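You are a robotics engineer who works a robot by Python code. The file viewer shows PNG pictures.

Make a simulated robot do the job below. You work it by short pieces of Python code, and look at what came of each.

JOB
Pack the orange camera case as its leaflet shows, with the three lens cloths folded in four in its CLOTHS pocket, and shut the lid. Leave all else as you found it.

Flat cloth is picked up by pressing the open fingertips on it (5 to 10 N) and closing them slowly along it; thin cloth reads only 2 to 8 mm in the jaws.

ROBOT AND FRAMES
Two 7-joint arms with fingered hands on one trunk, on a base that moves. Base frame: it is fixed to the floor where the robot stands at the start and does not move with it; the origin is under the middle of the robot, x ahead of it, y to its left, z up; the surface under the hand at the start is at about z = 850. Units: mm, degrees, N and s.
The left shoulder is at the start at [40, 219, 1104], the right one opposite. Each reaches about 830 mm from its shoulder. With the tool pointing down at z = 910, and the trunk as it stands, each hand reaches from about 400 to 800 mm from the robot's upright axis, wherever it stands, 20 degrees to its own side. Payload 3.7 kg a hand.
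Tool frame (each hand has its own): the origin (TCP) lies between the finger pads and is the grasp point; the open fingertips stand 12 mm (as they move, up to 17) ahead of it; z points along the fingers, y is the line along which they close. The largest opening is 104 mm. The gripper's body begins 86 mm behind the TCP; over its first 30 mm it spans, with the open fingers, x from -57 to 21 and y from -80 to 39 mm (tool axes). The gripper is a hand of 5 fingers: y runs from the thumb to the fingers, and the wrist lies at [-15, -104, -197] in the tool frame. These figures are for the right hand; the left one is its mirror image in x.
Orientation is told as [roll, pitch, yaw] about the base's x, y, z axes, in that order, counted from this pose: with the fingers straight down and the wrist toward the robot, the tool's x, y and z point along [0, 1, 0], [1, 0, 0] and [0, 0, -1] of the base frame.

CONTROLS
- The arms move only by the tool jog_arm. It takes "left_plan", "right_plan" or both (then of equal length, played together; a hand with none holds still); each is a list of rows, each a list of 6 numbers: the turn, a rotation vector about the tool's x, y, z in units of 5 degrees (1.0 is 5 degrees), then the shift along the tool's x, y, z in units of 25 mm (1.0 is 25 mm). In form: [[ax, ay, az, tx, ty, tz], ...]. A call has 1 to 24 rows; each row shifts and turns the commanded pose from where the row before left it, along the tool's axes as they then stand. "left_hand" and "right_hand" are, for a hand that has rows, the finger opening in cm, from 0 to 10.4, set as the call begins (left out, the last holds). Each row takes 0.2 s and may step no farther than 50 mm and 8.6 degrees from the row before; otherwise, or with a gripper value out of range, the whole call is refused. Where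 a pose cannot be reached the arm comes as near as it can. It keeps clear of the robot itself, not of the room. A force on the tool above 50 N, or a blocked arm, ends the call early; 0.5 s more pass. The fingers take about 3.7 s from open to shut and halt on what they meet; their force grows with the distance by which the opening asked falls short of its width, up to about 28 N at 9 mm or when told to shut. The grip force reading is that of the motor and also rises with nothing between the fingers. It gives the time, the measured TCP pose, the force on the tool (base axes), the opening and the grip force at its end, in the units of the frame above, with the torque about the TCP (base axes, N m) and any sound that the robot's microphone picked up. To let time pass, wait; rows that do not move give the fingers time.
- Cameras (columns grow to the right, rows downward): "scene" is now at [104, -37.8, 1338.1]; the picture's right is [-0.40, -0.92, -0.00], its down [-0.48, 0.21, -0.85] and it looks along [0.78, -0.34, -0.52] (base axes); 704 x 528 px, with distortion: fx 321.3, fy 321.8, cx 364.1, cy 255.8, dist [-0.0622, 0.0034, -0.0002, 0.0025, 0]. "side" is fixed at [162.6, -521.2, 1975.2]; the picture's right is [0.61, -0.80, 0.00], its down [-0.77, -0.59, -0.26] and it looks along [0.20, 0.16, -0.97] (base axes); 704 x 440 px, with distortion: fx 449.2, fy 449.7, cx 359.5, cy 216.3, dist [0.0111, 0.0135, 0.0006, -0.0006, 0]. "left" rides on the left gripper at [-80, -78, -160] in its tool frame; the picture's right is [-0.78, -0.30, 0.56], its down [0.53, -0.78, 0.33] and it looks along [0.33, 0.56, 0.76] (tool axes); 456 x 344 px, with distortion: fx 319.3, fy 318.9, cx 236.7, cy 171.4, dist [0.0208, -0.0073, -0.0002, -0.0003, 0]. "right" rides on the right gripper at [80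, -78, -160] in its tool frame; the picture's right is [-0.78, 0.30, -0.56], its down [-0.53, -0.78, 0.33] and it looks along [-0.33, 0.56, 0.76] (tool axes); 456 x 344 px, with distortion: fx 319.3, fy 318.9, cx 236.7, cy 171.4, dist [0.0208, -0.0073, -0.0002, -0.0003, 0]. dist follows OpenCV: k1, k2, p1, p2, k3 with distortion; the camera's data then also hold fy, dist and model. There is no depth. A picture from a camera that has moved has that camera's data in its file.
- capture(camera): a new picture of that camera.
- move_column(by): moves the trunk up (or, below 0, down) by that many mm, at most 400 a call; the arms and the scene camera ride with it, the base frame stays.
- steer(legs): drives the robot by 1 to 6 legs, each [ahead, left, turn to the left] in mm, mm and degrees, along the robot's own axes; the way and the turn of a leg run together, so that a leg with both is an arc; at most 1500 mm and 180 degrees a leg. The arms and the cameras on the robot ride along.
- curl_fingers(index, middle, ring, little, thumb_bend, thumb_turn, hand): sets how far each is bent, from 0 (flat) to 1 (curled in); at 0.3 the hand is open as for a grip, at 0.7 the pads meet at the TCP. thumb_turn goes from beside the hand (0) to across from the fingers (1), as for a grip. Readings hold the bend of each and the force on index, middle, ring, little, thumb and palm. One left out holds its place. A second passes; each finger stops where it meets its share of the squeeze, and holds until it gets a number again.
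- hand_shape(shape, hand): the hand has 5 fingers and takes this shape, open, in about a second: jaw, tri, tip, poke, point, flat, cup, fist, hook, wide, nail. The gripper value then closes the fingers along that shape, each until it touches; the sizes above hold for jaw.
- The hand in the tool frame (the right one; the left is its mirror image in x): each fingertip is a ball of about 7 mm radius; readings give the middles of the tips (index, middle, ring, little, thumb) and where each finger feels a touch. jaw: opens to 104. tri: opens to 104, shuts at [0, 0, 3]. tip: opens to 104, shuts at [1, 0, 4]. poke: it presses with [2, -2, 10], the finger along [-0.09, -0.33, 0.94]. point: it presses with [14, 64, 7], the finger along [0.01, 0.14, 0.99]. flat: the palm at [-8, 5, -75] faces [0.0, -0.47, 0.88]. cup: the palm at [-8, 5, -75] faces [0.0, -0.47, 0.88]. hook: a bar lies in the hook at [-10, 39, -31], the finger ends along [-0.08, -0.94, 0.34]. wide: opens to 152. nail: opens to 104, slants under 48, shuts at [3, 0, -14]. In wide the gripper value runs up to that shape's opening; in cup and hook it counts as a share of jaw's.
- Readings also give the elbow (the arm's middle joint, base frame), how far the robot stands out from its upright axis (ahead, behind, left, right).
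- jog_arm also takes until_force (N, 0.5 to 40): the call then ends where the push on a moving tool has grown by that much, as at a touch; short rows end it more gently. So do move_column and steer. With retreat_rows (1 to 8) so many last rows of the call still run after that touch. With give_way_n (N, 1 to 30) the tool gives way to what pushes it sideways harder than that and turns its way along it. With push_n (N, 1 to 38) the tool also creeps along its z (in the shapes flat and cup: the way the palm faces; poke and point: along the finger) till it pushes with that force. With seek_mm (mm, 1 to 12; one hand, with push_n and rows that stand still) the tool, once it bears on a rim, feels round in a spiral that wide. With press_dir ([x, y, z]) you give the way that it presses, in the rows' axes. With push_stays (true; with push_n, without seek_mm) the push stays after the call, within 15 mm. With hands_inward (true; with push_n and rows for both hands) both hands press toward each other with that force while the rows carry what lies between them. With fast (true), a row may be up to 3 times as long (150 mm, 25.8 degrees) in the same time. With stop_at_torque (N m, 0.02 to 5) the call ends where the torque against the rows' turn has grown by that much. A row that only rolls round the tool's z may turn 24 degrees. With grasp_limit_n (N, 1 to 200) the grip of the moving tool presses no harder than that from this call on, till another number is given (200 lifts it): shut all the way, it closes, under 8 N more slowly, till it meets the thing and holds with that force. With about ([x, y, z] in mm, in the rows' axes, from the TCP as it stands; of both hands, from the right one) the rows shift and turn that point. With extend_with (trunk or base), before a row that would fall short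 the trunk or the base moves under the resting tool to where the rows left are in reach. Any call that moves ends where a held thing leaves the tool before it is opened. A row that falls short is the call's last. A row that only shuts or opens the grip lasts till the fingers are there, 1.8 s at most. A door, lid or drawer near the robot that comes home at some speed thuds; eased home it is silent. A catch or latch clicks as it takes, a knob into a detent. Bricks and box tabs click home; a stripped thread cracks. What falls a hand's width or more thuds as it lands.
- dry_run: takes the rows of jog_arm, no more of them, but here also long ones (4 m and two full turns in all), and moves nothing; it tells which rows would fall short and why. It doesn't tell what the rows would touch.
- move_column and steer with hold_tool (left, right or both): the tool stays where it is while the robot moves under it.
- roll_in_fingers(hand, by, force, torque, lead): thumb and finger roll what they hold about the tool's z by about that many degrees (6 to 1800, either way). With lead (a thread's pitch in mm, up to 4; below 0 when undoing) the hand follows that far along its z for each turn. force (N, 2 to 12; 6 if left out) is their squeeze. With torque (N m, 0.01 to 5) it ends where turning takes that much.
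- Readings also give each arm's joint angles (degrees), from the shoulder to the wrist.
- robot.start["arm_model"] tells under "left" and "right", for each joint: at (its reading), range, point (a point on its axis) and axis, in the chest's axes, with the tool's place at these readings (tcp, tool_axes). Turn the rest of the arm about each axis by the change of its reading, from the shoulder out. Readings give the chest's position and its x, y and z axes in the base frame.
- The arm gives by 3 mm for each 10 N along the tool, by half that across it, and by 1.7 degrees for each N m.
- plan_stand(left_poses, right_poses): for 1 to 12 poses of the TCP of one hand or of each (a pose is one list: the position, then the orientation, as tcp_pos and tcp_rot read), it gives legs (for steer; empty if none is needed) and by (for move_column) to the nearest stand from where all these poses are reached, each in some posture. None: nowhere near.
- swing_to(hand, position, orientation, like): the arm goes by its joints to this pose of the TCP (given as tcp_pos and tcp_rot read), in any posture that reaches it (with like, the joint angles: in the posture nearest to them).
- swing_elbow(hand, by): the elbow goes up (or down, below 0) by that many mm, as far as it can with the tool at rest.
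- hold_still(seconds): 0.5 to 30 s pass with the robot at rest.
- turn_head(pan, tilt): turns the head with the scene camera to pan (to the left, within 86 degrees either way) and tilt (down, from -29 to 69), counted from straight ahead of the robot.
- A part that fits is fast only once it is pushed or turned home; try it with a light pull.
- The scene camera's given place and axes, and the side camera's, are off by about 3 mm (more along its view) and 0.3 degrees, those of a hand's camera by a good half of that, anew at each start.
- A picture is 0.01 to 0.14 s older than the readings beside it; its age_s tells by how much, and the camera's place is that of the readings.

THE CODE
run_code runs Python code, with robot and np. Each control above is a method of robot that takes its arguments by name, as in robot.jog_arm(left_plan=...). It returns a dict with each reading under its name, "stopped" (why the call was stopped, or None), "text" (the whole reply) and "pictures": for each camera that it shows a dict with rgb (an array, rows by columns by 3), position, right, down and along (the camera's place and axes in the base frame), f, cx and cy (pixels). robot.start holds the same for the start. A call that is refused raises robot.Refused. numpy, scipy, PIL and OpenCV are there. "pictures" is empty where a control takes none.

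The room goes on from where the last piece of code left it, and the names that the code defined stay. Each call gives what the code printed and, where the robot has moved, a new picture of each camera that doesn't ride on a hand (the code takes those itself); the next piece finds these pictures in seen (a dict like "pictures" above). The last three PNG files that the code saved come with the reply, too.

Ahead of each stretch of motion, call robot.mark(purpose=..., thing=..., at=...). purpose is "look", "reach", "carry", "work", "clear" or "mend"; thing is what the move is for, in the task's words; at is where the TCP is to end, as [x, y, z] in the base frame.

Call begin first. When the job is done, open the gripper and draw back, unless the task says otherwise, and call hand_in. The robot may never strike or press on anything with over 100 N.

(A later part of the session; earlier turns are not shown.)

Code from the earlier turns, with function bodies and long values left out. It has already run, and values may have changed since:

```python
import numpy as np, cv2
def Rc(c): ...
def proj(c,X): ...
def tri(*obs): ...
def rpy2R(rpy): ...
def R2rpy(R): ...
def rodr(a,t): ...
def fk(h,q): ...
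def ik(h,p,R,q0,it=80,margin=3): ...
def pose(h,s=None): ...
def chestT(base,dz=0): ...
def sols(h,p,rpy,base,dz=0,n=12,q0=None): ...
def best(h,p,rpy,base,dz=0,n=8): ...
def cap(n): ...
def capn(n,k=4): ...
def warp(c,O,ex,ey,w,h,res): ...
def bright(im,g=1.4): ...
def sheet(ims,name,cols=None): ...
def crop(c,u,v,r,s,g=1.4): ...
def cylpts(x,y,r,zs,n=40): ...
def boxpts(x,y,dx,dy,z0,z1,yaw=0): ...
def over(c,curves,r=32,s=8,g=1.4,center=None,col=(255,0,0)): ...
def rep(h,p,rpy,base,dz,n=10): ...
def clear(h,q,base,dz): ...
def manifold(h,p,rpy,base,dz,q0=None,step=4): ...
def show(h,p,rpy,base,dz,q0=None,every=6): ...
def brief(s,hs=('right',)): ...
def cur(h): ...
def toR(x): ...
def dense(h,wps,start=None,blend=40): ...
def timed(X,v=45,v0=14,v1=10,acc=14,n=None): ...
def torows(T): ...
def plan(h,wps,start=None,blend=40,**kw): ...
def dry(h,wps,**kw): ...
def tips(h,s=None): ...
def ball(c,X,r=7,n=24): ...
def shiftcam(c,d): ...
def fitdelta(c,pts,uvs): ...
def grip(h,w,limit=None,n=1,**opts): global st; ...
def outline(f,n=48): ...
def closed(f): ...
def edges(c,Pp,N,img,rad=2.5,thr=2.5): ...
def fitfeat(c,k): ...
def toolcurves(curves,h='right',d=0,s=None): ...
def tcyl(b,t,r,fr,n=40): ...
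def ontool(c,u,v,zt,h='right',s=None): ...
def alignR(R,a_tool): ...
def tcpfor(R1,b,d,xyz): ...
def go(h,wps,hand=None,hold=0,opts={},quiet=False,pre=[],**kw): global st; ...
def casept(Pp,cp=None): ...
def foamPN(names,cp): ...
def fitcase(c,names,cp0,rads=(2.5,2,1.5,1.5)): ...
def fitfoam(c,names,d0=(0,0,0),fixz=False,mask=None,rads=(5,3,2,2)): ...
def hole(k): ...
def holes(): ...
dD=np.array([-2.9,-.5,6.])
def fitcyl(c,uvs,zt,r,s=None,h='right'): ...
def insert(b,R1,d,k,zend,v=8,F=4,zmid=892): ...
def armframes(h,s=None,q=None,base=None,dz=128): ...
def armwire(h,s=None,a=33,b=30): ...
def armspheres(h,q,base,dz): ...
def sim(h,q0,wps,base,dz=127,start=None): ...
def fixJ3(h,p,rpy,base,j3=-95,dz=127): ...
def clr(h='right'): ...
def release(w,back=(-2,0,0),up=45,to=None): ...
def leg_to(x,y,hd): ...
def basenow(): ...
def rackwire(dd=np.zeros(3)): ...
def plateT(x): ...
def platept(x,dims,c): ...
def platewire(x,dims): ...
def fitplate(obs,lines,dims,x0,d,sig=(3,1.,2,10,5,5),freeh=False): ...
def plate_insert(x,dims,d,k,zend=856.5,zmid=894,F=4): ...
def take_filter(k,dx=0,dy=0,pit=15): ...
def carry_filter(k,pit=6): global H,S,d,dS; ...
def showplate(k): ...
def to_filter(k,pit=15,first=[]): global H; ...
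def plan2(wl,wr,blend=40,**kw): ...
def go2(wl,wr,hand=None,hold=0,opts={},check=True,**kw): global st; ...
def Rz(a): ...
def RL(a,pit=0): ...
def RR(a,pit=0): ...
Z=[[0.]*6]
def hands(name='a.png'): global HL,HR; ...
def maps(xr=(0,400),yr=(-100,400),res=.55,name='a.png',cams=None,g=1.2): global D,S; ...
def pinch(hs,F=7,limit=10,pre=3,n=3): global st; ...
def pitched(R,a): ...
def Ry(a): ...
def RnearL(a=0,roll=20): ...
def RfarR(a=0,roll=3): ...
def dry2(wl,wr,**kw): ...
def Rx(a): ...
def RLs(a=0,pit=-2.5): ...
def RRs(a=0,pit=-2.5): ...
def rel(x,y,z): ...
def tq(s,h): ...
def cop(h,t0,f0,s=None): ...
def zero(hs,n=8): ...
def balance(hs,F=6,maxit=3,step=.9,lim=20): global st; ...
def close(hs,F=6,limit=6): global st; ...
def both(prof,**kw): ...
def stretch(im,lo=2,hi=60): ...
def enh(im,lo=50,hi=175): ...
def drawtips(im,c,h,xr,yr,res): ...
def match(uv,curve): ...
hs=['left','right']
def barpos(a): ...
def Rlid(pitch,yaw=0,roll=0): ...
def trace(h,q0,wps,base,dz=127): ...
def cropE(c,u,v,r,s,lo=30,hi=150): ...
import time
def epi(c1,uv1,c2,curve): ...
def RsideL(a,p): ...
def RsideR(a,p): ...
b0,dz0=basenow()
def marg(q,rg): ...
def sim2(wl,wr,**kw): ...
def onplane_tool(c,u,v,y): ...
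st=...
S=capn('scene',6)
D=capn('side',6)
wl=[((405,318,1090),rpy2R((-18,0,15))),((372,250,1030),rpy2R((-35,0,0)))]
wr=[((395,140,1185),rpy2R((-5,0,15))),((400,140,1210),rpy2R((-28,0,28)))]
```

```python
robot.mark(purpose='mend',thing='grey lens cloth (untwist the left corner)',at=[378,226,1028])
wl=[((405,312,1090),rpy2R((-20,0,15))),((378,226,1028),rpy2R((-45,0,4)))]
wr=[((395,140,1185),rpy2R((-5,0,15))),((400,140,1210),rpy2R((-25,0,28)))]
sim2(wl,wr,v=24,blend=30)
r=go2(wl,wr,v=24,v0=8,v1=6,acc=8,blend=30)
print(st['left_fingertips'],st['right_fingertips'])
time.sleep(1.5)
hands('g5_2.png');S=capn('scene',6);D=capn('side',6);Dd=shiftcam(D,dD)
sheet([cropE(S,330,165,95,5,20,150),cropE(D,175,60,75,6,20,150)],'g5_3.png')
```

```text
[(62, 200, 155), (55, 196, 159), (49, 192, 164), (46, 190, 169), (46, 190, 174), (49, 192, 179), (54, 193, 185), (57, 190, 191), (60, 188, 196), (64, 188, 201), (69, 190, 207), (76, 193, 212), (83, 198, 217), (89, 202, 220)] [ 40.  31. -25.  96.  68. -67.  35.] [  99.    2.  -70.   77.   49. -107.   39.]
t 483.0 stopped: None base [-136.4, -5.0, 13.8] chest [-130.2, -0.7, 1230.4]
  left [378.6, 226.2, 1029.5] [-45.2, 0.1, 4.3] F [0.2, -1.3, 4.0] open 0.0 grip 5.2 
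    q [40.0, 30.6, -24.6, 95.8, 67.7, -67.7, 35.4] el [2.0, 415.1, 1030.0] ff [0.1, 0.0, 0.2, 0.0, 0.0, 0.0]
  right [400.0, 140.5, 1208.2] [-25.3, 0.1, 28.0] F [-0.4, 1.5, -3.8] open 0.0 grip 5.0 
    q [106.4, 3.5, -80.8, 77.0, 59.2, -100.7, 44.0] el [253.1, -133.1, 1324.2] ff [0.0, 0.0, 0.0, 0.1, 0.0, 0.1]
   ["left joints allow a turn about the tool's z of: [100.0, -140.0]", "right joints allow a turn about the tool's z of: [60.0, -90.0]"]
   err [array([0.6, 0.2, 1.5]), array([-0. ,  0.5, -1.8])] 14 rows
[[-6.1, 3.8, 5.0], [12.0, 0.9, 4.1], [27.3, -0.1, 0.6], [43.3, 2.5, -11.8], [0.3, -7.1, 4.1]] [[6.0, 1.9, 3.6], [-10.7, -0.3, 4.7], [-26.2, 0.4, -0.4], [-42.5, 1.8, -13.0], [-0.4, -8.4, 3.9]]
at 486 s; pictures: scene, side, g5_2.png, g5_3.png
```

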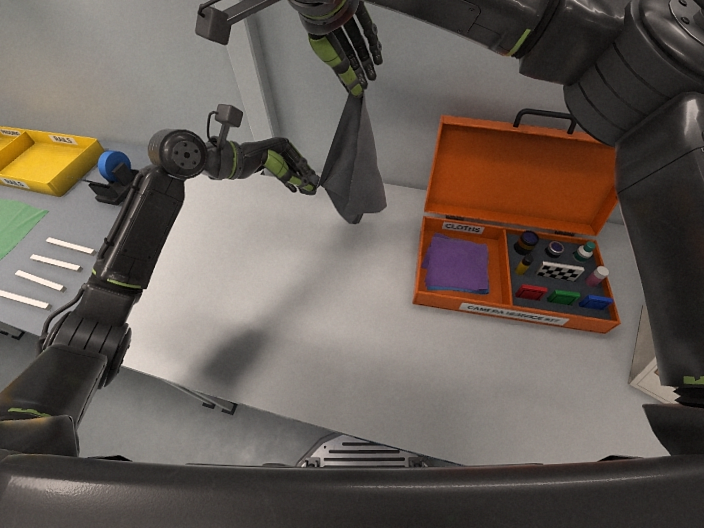

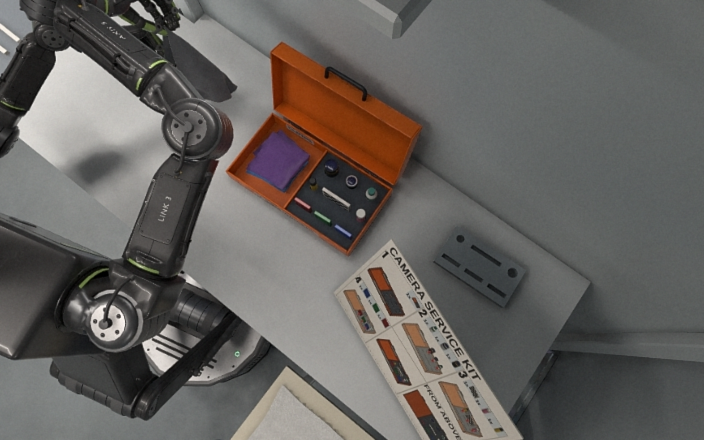

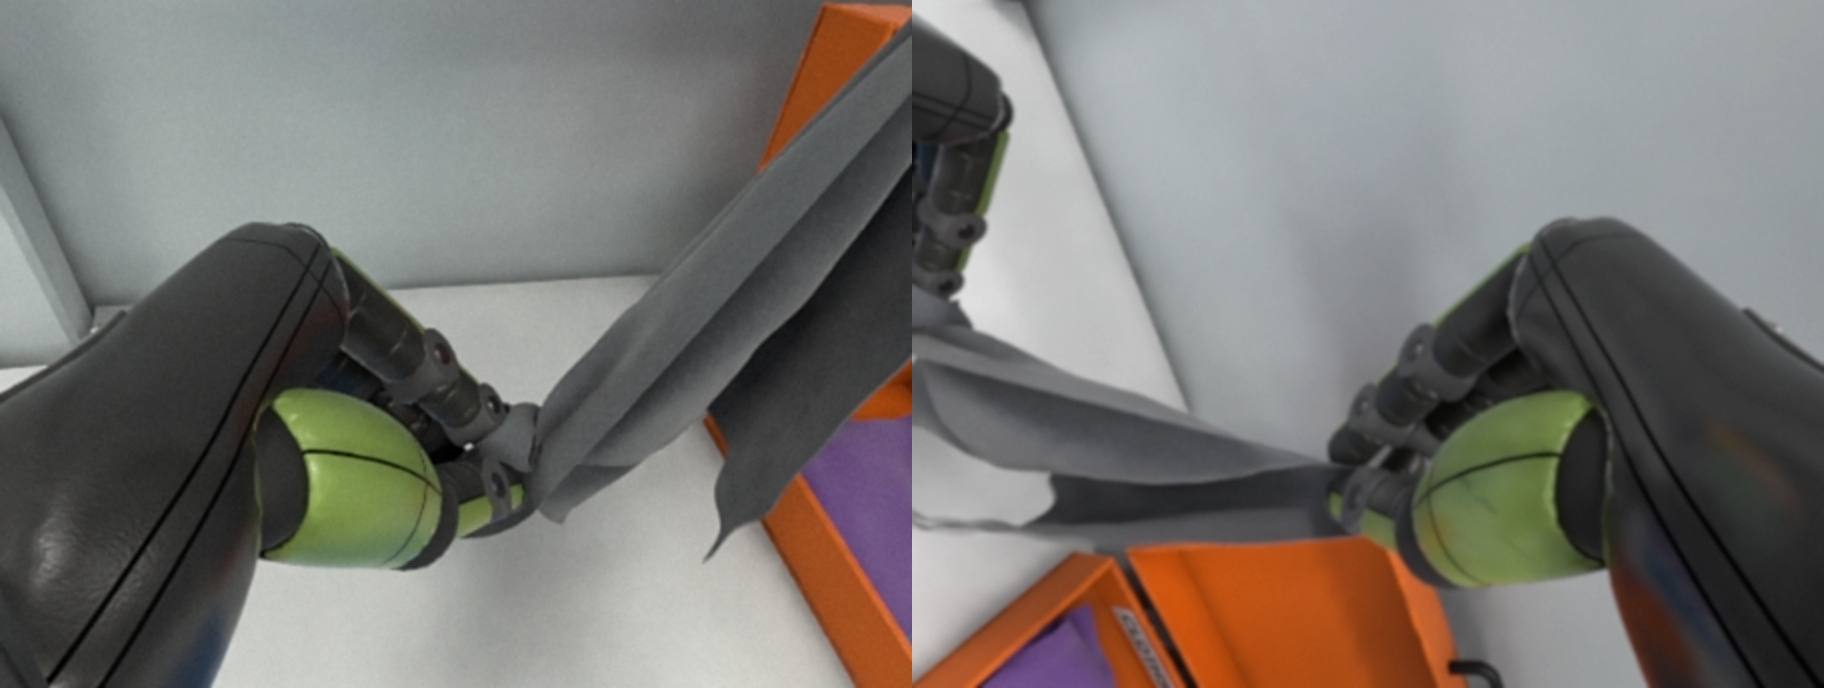

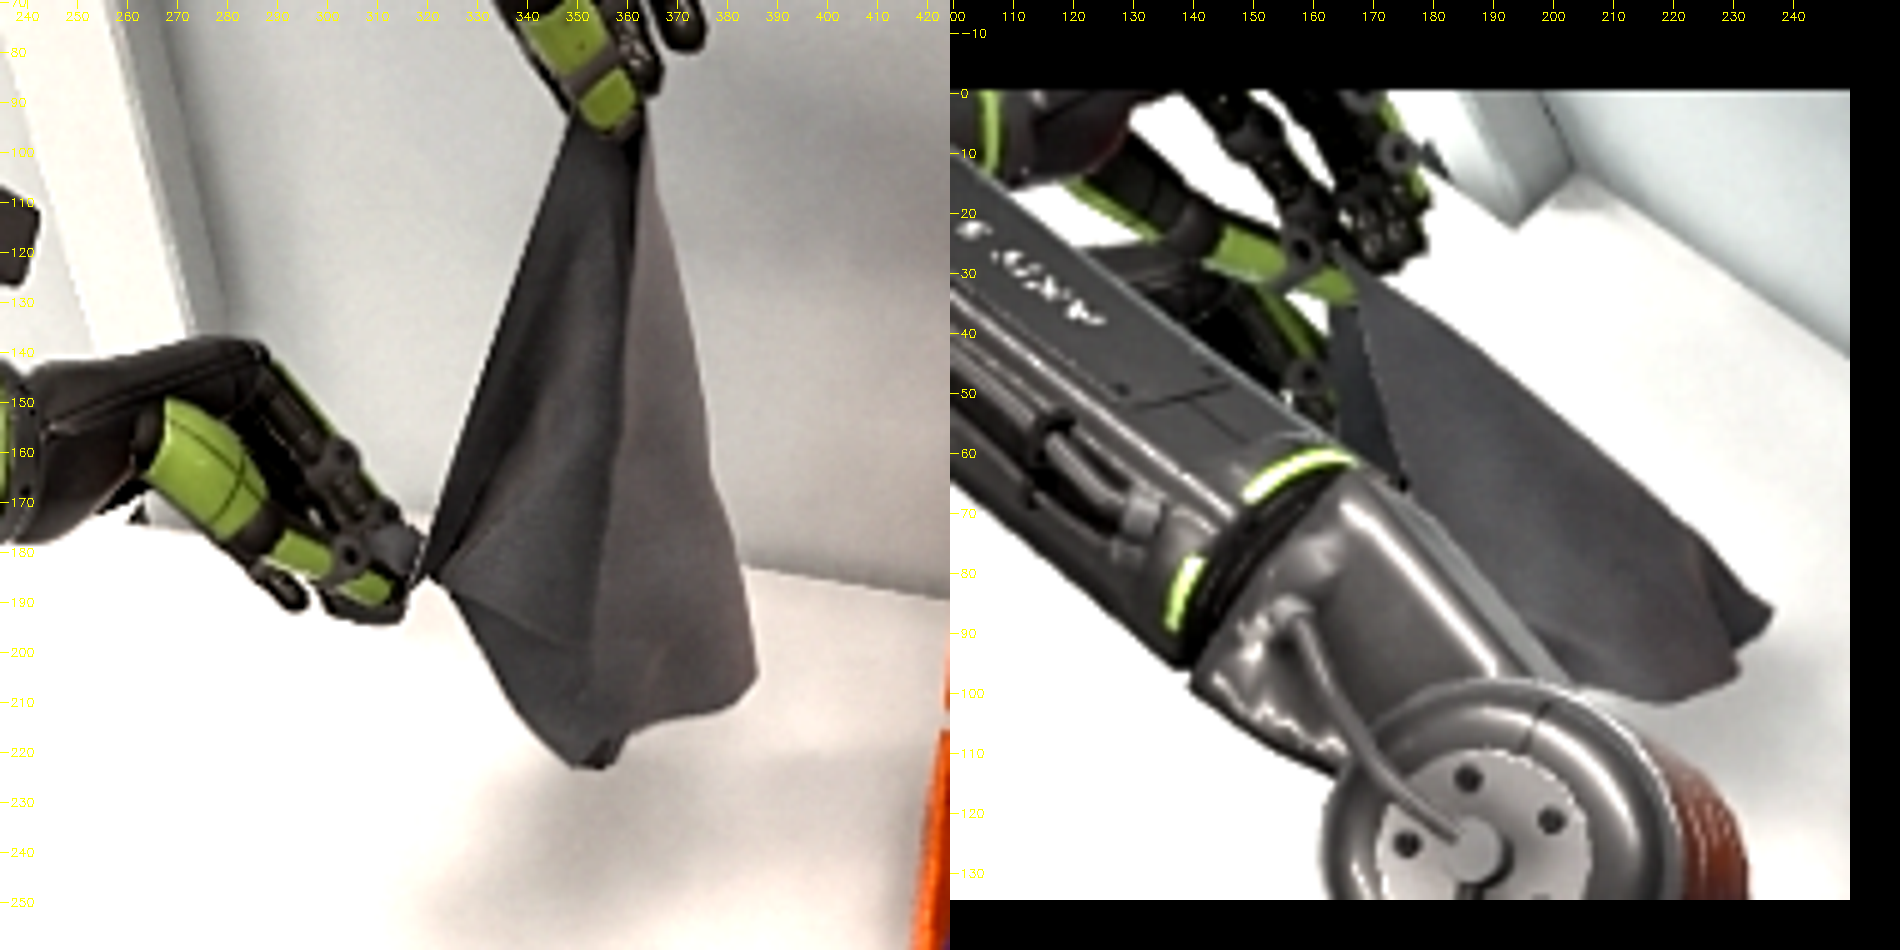

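```python
go('left',[((380,212,1030),None)],v=7,v0=7,v1=7,quiet=True)
st=robot.jog_arm(left_plan=Z,left_hand=3.6)
go('left',[((378,240,1025),rpy2R((-55,0,8))),((372,265,1012),rpy2R((-70,0,12)))],v=20,v0=8,v1=8,blend=15)
print(st['left_fingertips'],st['right_fingertips'])
time.sleep(3)
hands('g5_4.png');S=capn('scene',6);D=capn('side',6);Dd=shiftcam(D,dD)
sheet([cropE(S,345,165,80,6,20,150),cropE(D,190,65,60,8,20,150)],'g5_5.png')
```

```text
t 490.8 stopped: None base [-136.4, -5.0, 13.8] chest [-130.5, -0.5, 1230.4]
  left [372.2, 265.1, 1012.1] [-70.0, -0.1, 11.7] F [0.1, 0.2, 0.1] open 35.6 grip 0.0 
    q [25.0, 28.6, -10.3, 89.9, 85.9, -55.8, 25.3] el [-51.0, 396.1, 985.0] ff [0.0, 0.0, 0.0, 0.0, 0.1, 0.0]
   ["left joints allow a turn about the tool's z of: [90.0, -140.0]"]
   err [0.2 0.1 0.1] 9 rows
[[-6.8, 24.9, 4.0], [10.6, 24.8, 4.6], [26.5, 25.1, 0.5], [43.6, 27.6, -12.6], [-0.1, -26.1, 3.6]] [[6.0, 1.9, 3.6], [-10.7, -0.3, 4.7], [-26.2, 0.4, -0.4], [-42.5, 1.8, -13.0], [-0.4, -8.4, 3.9]]
at 491 s; pictures: scene, side, g5_4.png, g5_5.png
```

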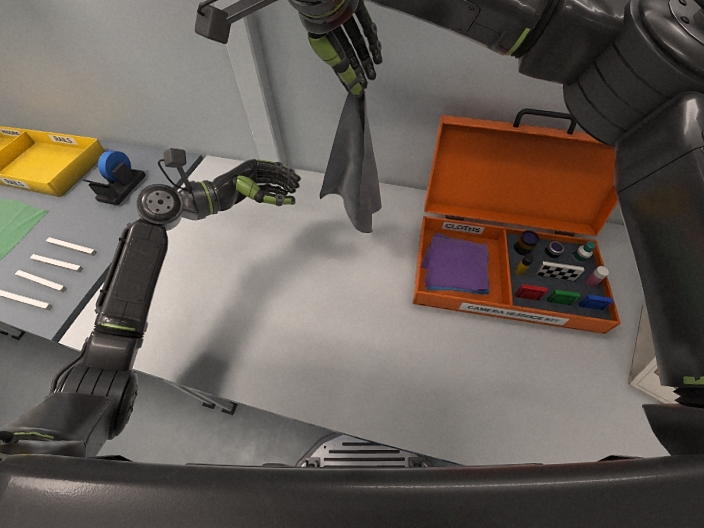

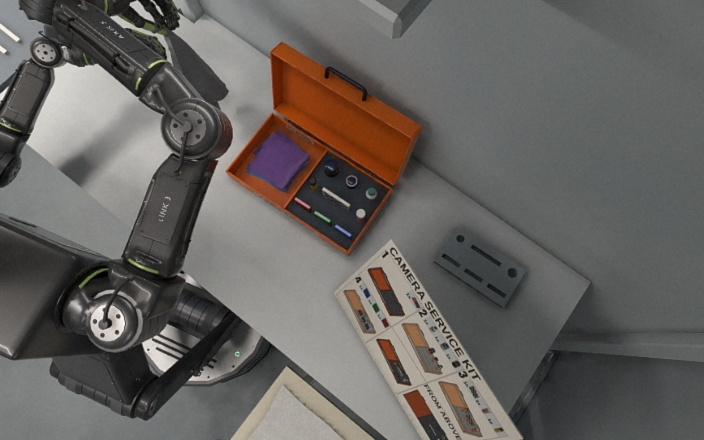

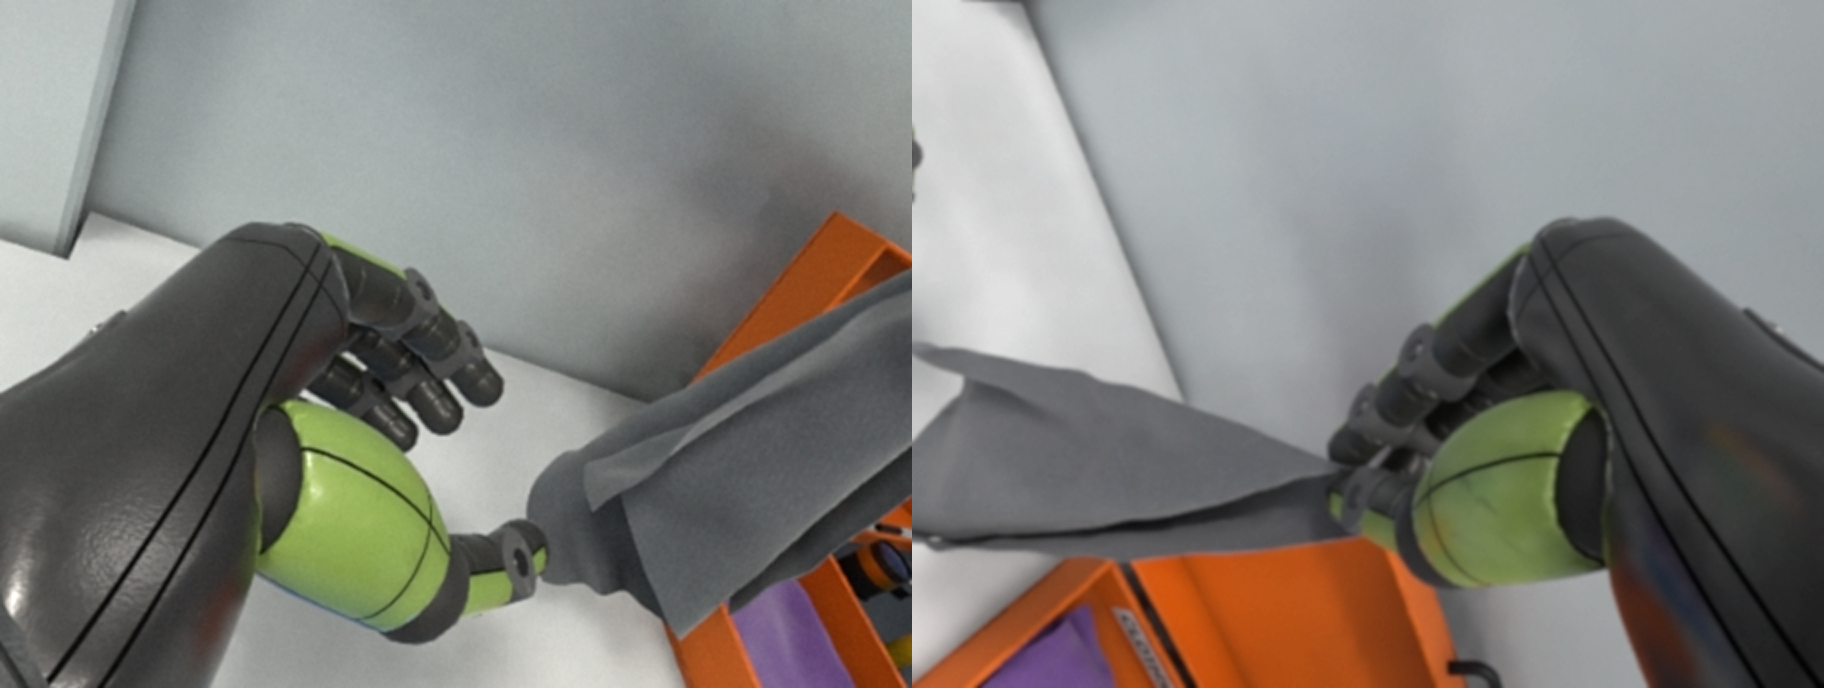

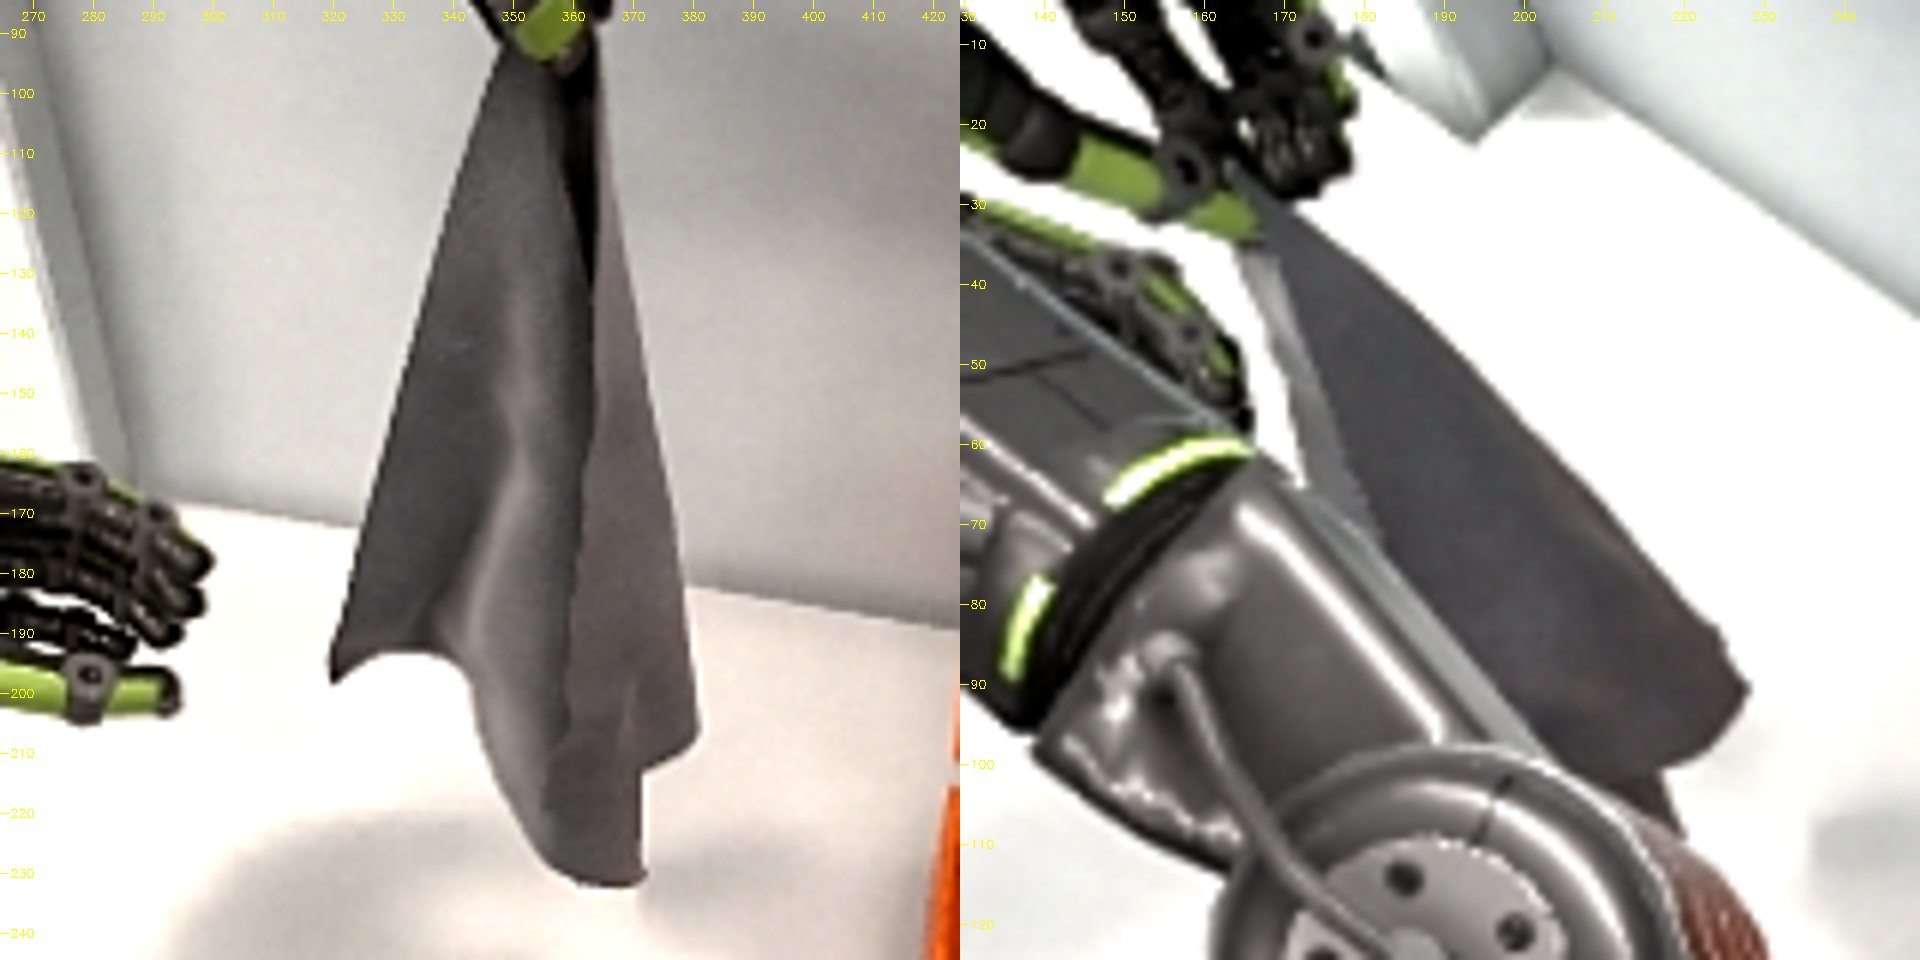

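```python
HL=capn('left',6);HR=capn('right',6);S=capn('scene',8)
sheet([cropE(HL,330,250,75,6,40,140),cropE(HR,55,210,60,7,50,150),cropE(S,335,185,30,12,30,130)],'g5_6.png')
p,R=pose('left')
for nm,o in {'tip':[(S,320,198.5),(HL,296,256)],'tip3':[(S,320,198.5),(HL,296,256),(HR,0,173)],'valley':[(S,336,193.5),(HL,311,247),(HR,26,188)],'knee':[(S,343,199),(HL,339,320)]}.items():
    X,e=tri(*o);print(nm,X.round(1),e,'tool',(R.T@(X-p)).round(1))
```

```text
tip [373.  210.4 998.6] [0.9, 0.9] tool [ -5.7 -10.3  55.1]
tip3 [378.2 206.3 996.8] [5.5, 4.1, 8.0] tool [-5.8 -6.1 60.5]
valley [393.8 182.8 995.4] [3.7, 6.8, 4.7] tool [-13.3   4.4  85.6]
knee [ 351.4  167.6 1000.8] [22.1, 22.1] tool [-20.7 -40.1  89.6]
at 491 s; pictures: none, as the robot has not moved
```

View /workdir/runs/start0/g5_6.png

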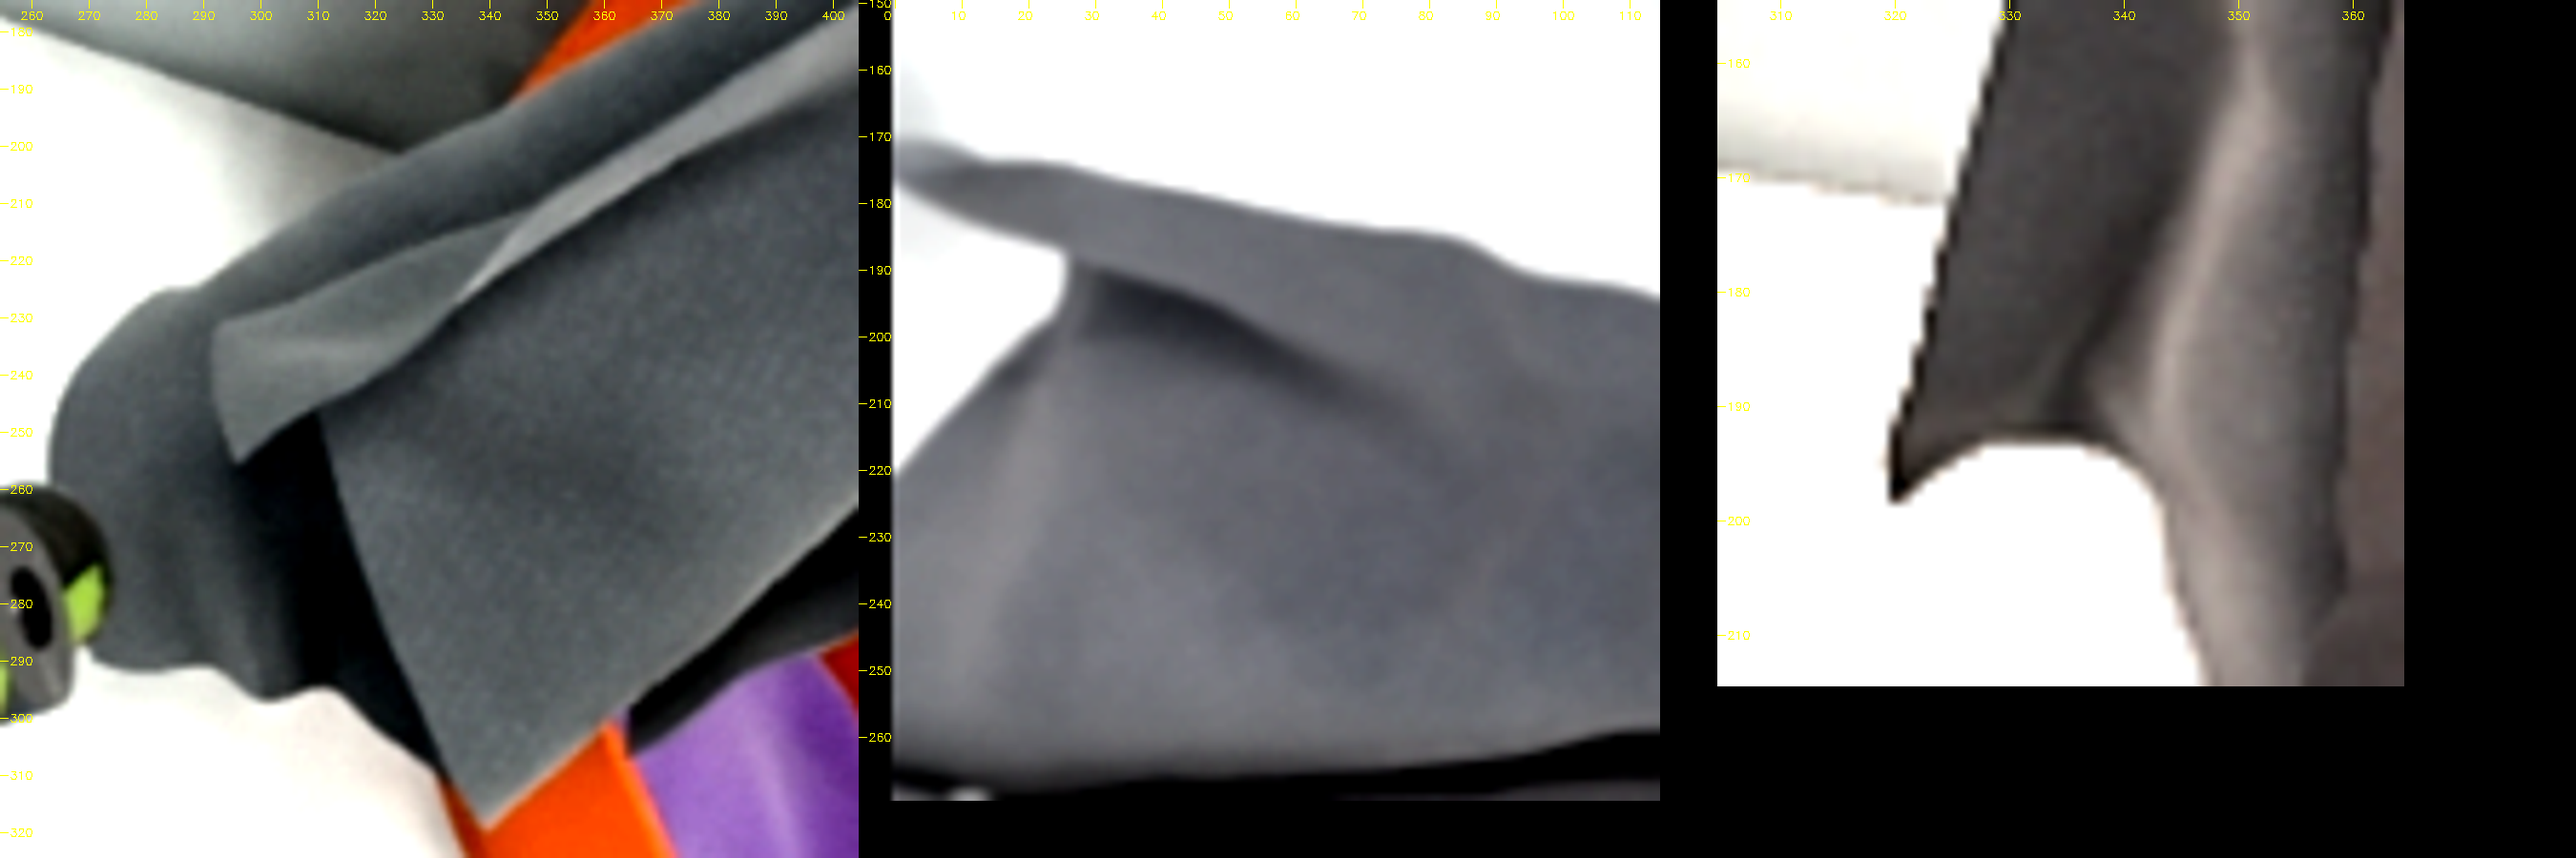

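```python
sideS=[(320,198.5),(319.5,194),(322,186),(325,172),(329.5,155),(336,130)]
botS=[(320,198.5),(324,195.5),(329,193),(337,193),(342,197),(344,205)]
for uv in [(310,246),(322,238),(333,227),(346,212),(380,192)]:
    X,e=epi(HL,uv,S,sideS);print('side',X,e,(R.T@(X-p)).round(1))
for uv in [(293,245),(292,231),(305,226),(311,250),(325,292)]:
    X,e=epi(HL,uv,S,botS);print('bot',X,e,(R.T@(X-p)).round(1))
```

```text
side [ 372.8  209.5 1011.9] 0.1 [-18.5 -10.7  51.3]
side [ 374.3  206.5 1021.4] 0.1 [-28.5  -9.8  51.1]
side [ 377.9  203.8 1030.9] 0.1 [-38.6  -6.8  51.1]
side [ 383.1  201.4 1043.2] 0.3 [-51.3  -2.2  50.1]
side [ 383.8  195.  1066.6] 0.5 [-75.5  -2.8  48.1]
bot [382.6 208.4 996.3] 0.1 [-4.9 -1.3 59.6]
bot [413.1 181.5 975.2] 0.0 [ 3.9 23.  97.4]
bot [404.6 185.7 992.8] 1.6 [-10.7  15.6  85.8]
bot [ 373.9  203.2 1006.7] 0.1 [-15.8 -10.9  59.1]
bot [ 349.1  203.3 1013.5] 8.1 [-20.5 -35.1  52. ]
at 491 s; pictures: none, as the robot has not moved
```

```python
robot.mark(purpose='mend',thing='grey lens cloth (left corner, untwisted)',at=[382,200,1011])
tg=p+R@np.array([-21,-3,61]);R2=Rz(12)@R;print(tg,np.linalg.norm(tg-pose('right')[0]))
go('left',[(tg-30*R2[:,2],R2),(tg,R2)],v=16,v0=8,v1=4,blend=12)
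HL=capn('left',4);S=capn('scene',4)
sheet([cropE(HL,265,225,75,5,20,150),cropE(S,325,185,35,10,20,150)],'g5_7.png')
```

```text
[ 382.3  201.3 1011. ] 208.08663351352683
t 492.8 stopped: None base [-136.4, -5.0, 13.8] chest [-130.6, -1.0, 1229.6]
  left [382.0, 200.5, 1011.4] [-70.1, -0.3, 23.7] F [0.2, 0.0, 0.1] open 35.6 grip 0.1 
    q [19.0, 22.4, -15.8, 104.3, 55.9, -44.8, 51.9] el [-64.0, 359.0, 956.9] ff [0.0, 0.0, 0.0, 0.0, 0.0, 0.0]
   ["left joints allow a turn about the tool's z of: [20.0, -150.0]"]
   err [-0.3 -0.8  0.4] 7 rows
at 493 s; pictures: scene, side, g5_7.png
```

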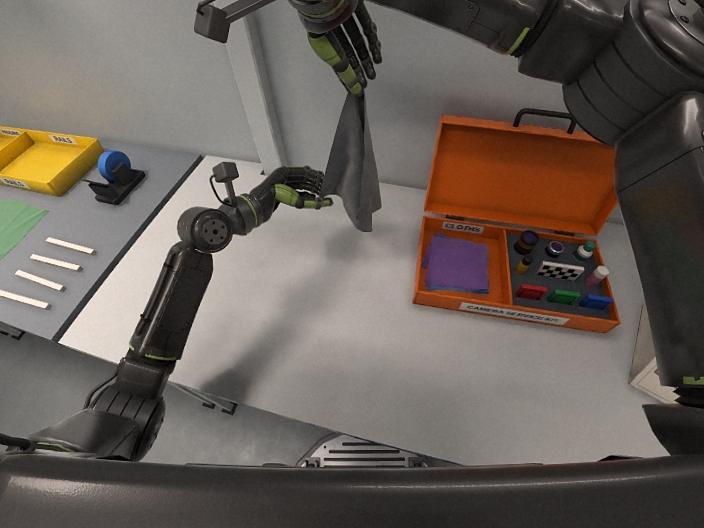

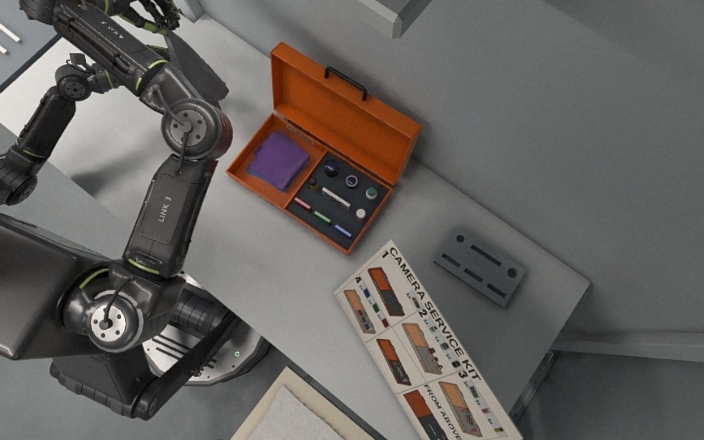

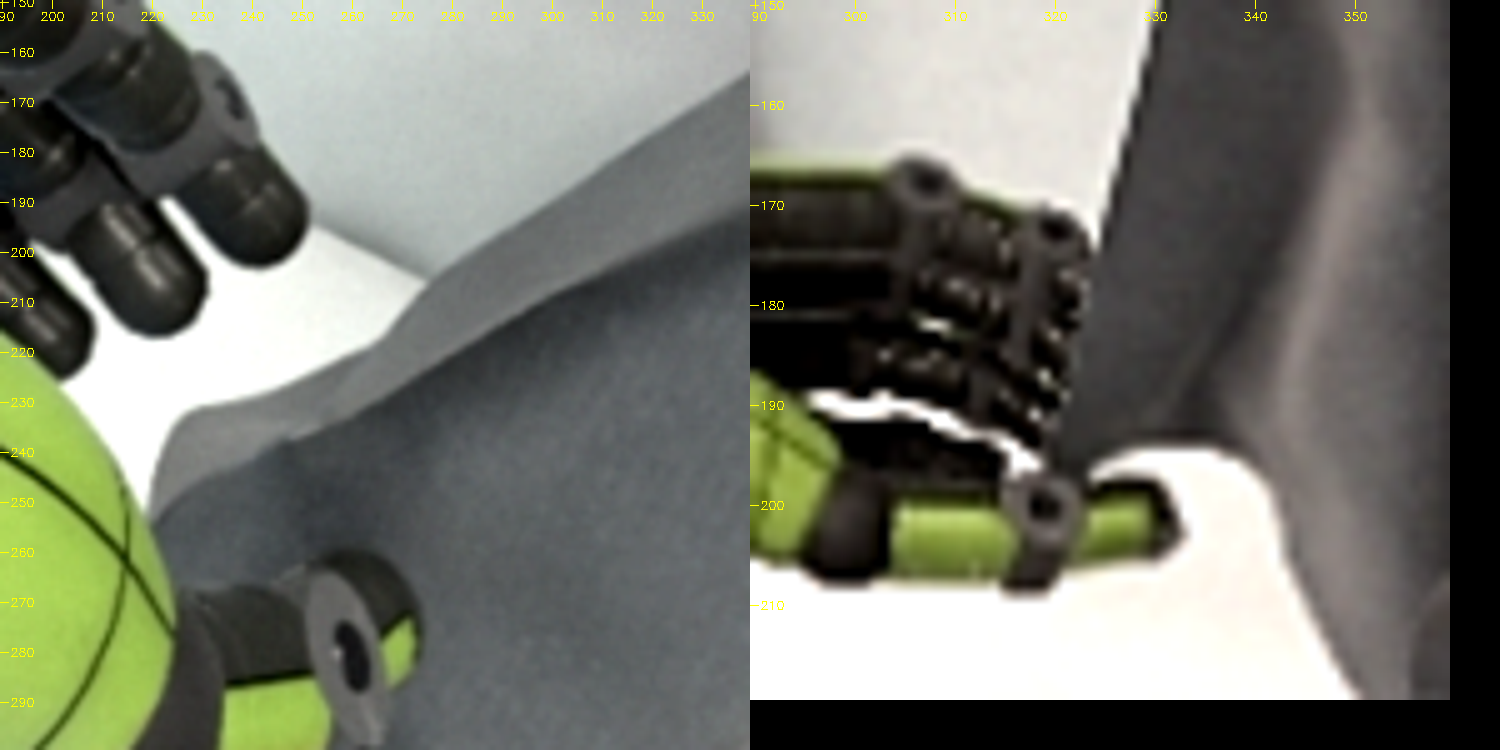

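```python
p,R=pose('left');d=R.T@np.array([0,-1,2.])/25
st=robot.jog_arm(left_plan=[[0,0,0,*d]]+Z*6,left_hand=0,grasp_limit_n=5)
if st['left_grasp_force']<3: st=robot.hold_still(seconds=.8)
brief(st,hs);print(st['left_fingertips'],st['right_fingertips'])
HL=capn('left',4);S=capn('scene',4)
sheet([cropE(HL,265,225,75,5,20,150),cropE(S,325,185,35,10,20,150)],'g5_8.png')
wl=[((395,250,1045),rpy2R((-55,0,12))),((412,305,1100),rpy2R((-32,0,0))),((420,334,1150),rpy2R((-14,0,-6)))]
wr=[((402,140,1200),rpy2R((-18,0,24))),((408,136,1180),rpy2R((-3,0,17))),((412,132,1150),rpy2R((10,0,10)))]
sim2(wl,wr,v=24,blend=30);dry2(wl,wr,v=24,blend=30)
```

```text
t 494.6 stopped: None base [-136.4, -5.0, 13.8] chest [-130.6, -0.9, 1229.6]
  left [382.5, 199.7, 1013.8] [-70.1, -0.3, 23.7] F [0.1, -0.1, 0.5] open 0.0 grip 4.9 
    q [19.3, 22.3, -15.7, 104.5, 55.6, -45.2, 52.3] el [-63.0, 359.0, 958.0] ff [0.0, 0.0, 0.0, 0.0, 0.0, 0.1]
  right [399.9, 141.0, 1209.4] [-25.2, 0.0, 28.0] F [0.1, 0.0, -0.2] open 0.0 grip 5.4 
    q [106.5, 3.3, -80.8, 76.5, 59.3, -100.7, 43.8] el [252.9, -131.9, 1324.0] ff [0.0, 0.0, 0.1, 0.0, 0.1, 0.1]
   ["left joints allow a turn about the tool's z of: [20.0, -150.0]"]
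[[-6.4, 5.6, 5.5], [12.0, 2.1, 4.8], [27.7, -0.4, -0.5], [43.3, 2.7, -12.4], [0.0, -7.7, 4.6]] [[6.0, 1.9, 3.6], [-10.7, -0.3, 4.7], [-26.2, 0.4, -0.4], [-42.5, 1.8, -13.0], [-0.4, -8.4, 3.9]]
[(137, 205, 221), (130, 200, 218), (124, 195, 213), (119, 191, 209), (116, 189, 204), (112, 186, 199), (107, 183, 194), (103, 181, 189), (100, 180, 184), (98, 181, 179), (96, 182, 174), (94, 184, 168), (91, 186, 161), (88, 188, 155), (87, 192, 149), (87, 198, 143), (87, 202, 140)] [ 74.  30. -36.  73.  66. -89.  12.] [ 91.  18. -71.  90.  58. -90.  73.]
16 every row is in reach
left fingertips at the last pose, as now bent (base frame): [[423.0, 326.0, 1148.0], [422.0, 344.0, 1142.0], [423.0, 362.0, 1143.0], [426.0, 379.0, 1151.0], [411.0, 335.0, 1146.0]]
right fingertips at the last pose, as now bent (base frame): [[413.0, 138.0, 1147.0], [414.0, 121.0, 1144.0], [417.0, 105.0, 1145.0], [422.0, 88.0, 1155.0], [403.0, 130.0, 1146.0]]
at 495 s; pictures: scene, side, g5_8.png
```

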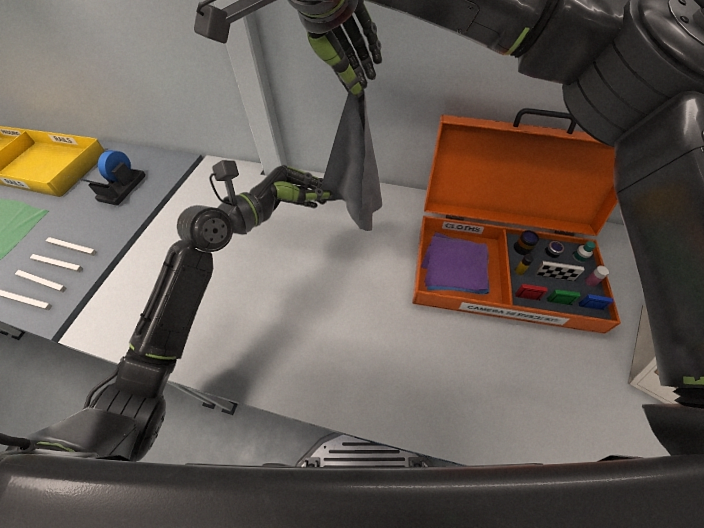

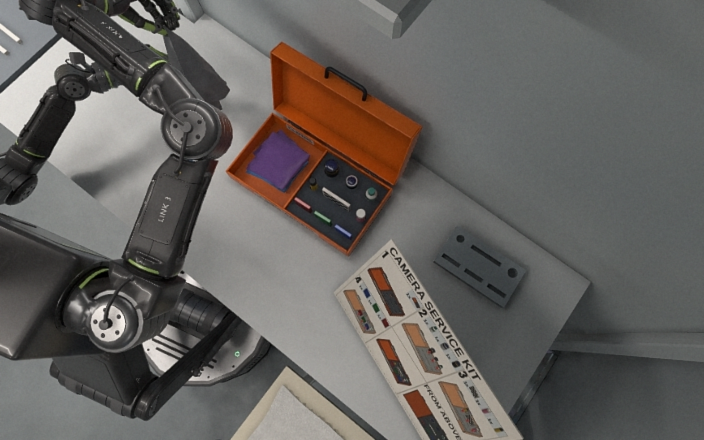

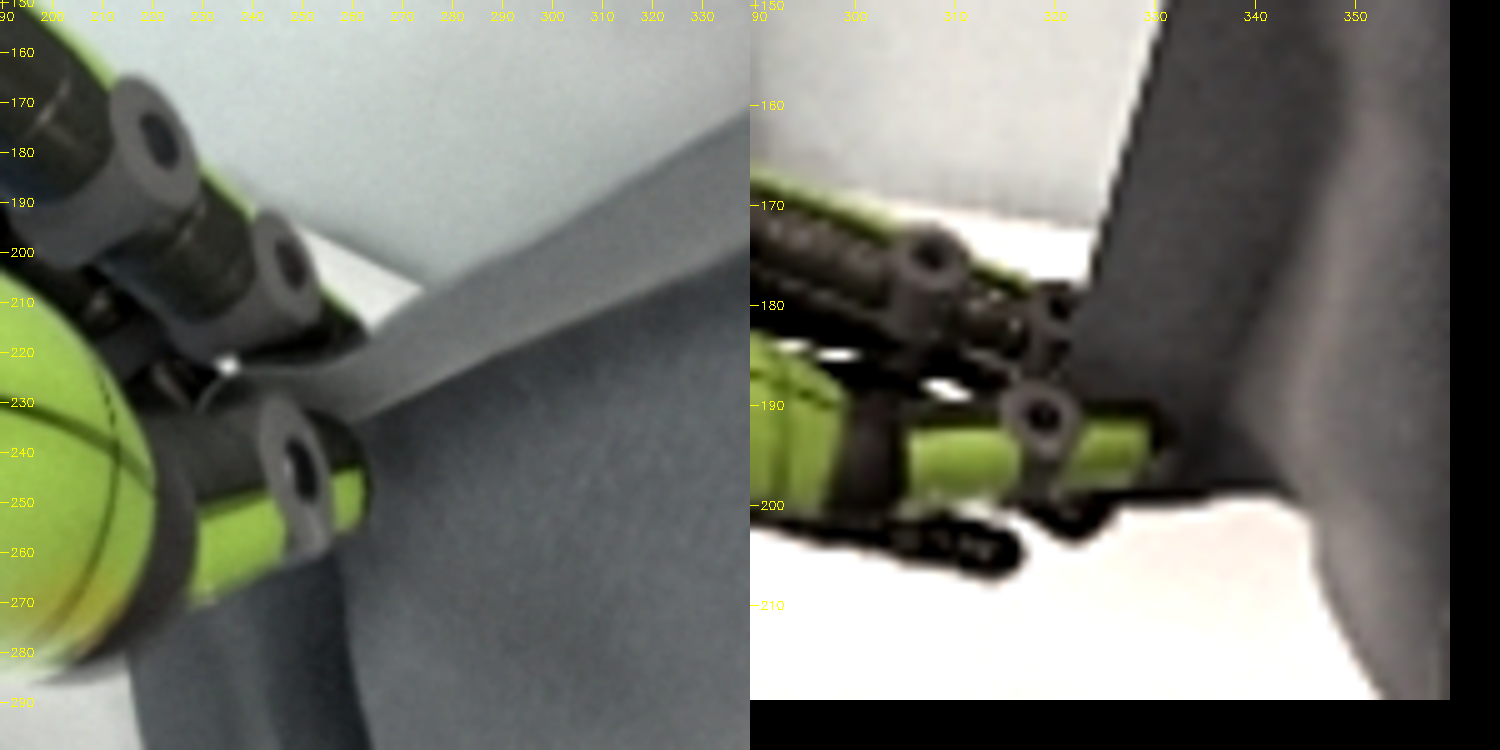

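```python
robot.mark(purpose='work',thing='grey lens cloth (spread)',at=[425,337,1135])
wl=[((395,250,1045),rpy2R((-55,0,12))),((414,306,1098),rpy2R((-28,0,0))),((425,337,1135),rpy2R((-6,0,-7)))]
wr=[((402,140,1200),rpy2R((-18,0,24))),((412,136,1175),rpy2R((-6,0,16))),((422,131,1132),rpy2R((3,0,8)))]
sim2(wl,wr,v=26,blend=30)
r=go2(wl,wr,v=26,v0=8,v1=6,acc=8,blend=30)
print(st['left_fingertips'],st['right_fingertips'])
time.sleep(2)
hands('g5_9.png');S=capn('scene',6);D=capn('side',6);Dd=shiftcam(D,dD)
sheet([cropE(S,310,165,95,5,20,150),cropE(D,165,60,75,6,20,150)],'g5_10.png')
```

```text
[(137, 205, 221), (130, 201, 218), (123, 196, 215), (117, 193, 211), (112, 190, 207), (106, 187, 202), (98, 184, 197), (91, 182, 192), (85, 181, 187), (79, 181, 181), (74, 182, 176), (70, 184, 169), (64, 186, 162), (58, 188, 154), (53, 191, 146), (49, 196, 139), (47, 202, 133), (46, 206, 129)] [ 74.  30. -39.  75.  61. -88.  10.] [ 92.  15. -75.  85.  56. -92.  72.]
t 499.0 stopped: None base [-136.4, -5.0, 13.8] chest [-129.4, -0.9, 1229.3]
  left [425.4, 336.8, 1134.6] [-5.9, -0.1, -7.1] F [0.1, -1.8, 0.1] open 0.0 grip 5.2 
    q [74.2, 30.3, -38.8, 75.5, 60.6, -88.1, 10.1] el [82.1, 430.0, 1169.1] ff [0.1, 0.0, 0.1, 0.0, 0.0, 0.0]
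  right [421.9, 131.1, 1132.0] [3.0, 0.0, 8.2] F [0.0, 1.3, 0.5] open 0.0 grip 4.7 
    q [92.8, 14.6, -75.1, 85.4, 56.0, -92.7, 72.2] el [274.8, -190.0, 1250.0] ff [0.0, 0.1, 0.0, 0.0, 0.0, 0.0]
   ["left joints allow a turn about the tool's z of: [60.0, -110.0]", "right joints allow a turn about the tool's z of: [80.0, -120.0]"]
   err [array([ 0.4, -0.2, -0.4]), array([-0.1,  0.1, -0. ])] 18 rows
[[-7.0, 4.6, 4.9], [11.0, 1.0, 3.9], [27.7, -0.4, -0.5], [43.5, 2.3, -11.9], [0.0, -7.7, 4.6]] [[6.0, 1.9, 3.6], [-10.7, -0.3, 4.7], [-26.2, 0.4, -0.4], [-42.5, 1.8, -13.0], [-0.4, -8.4, 3.9]]
at 499 s; pictures: scene, side, g5_9.png, g5_10.png
```

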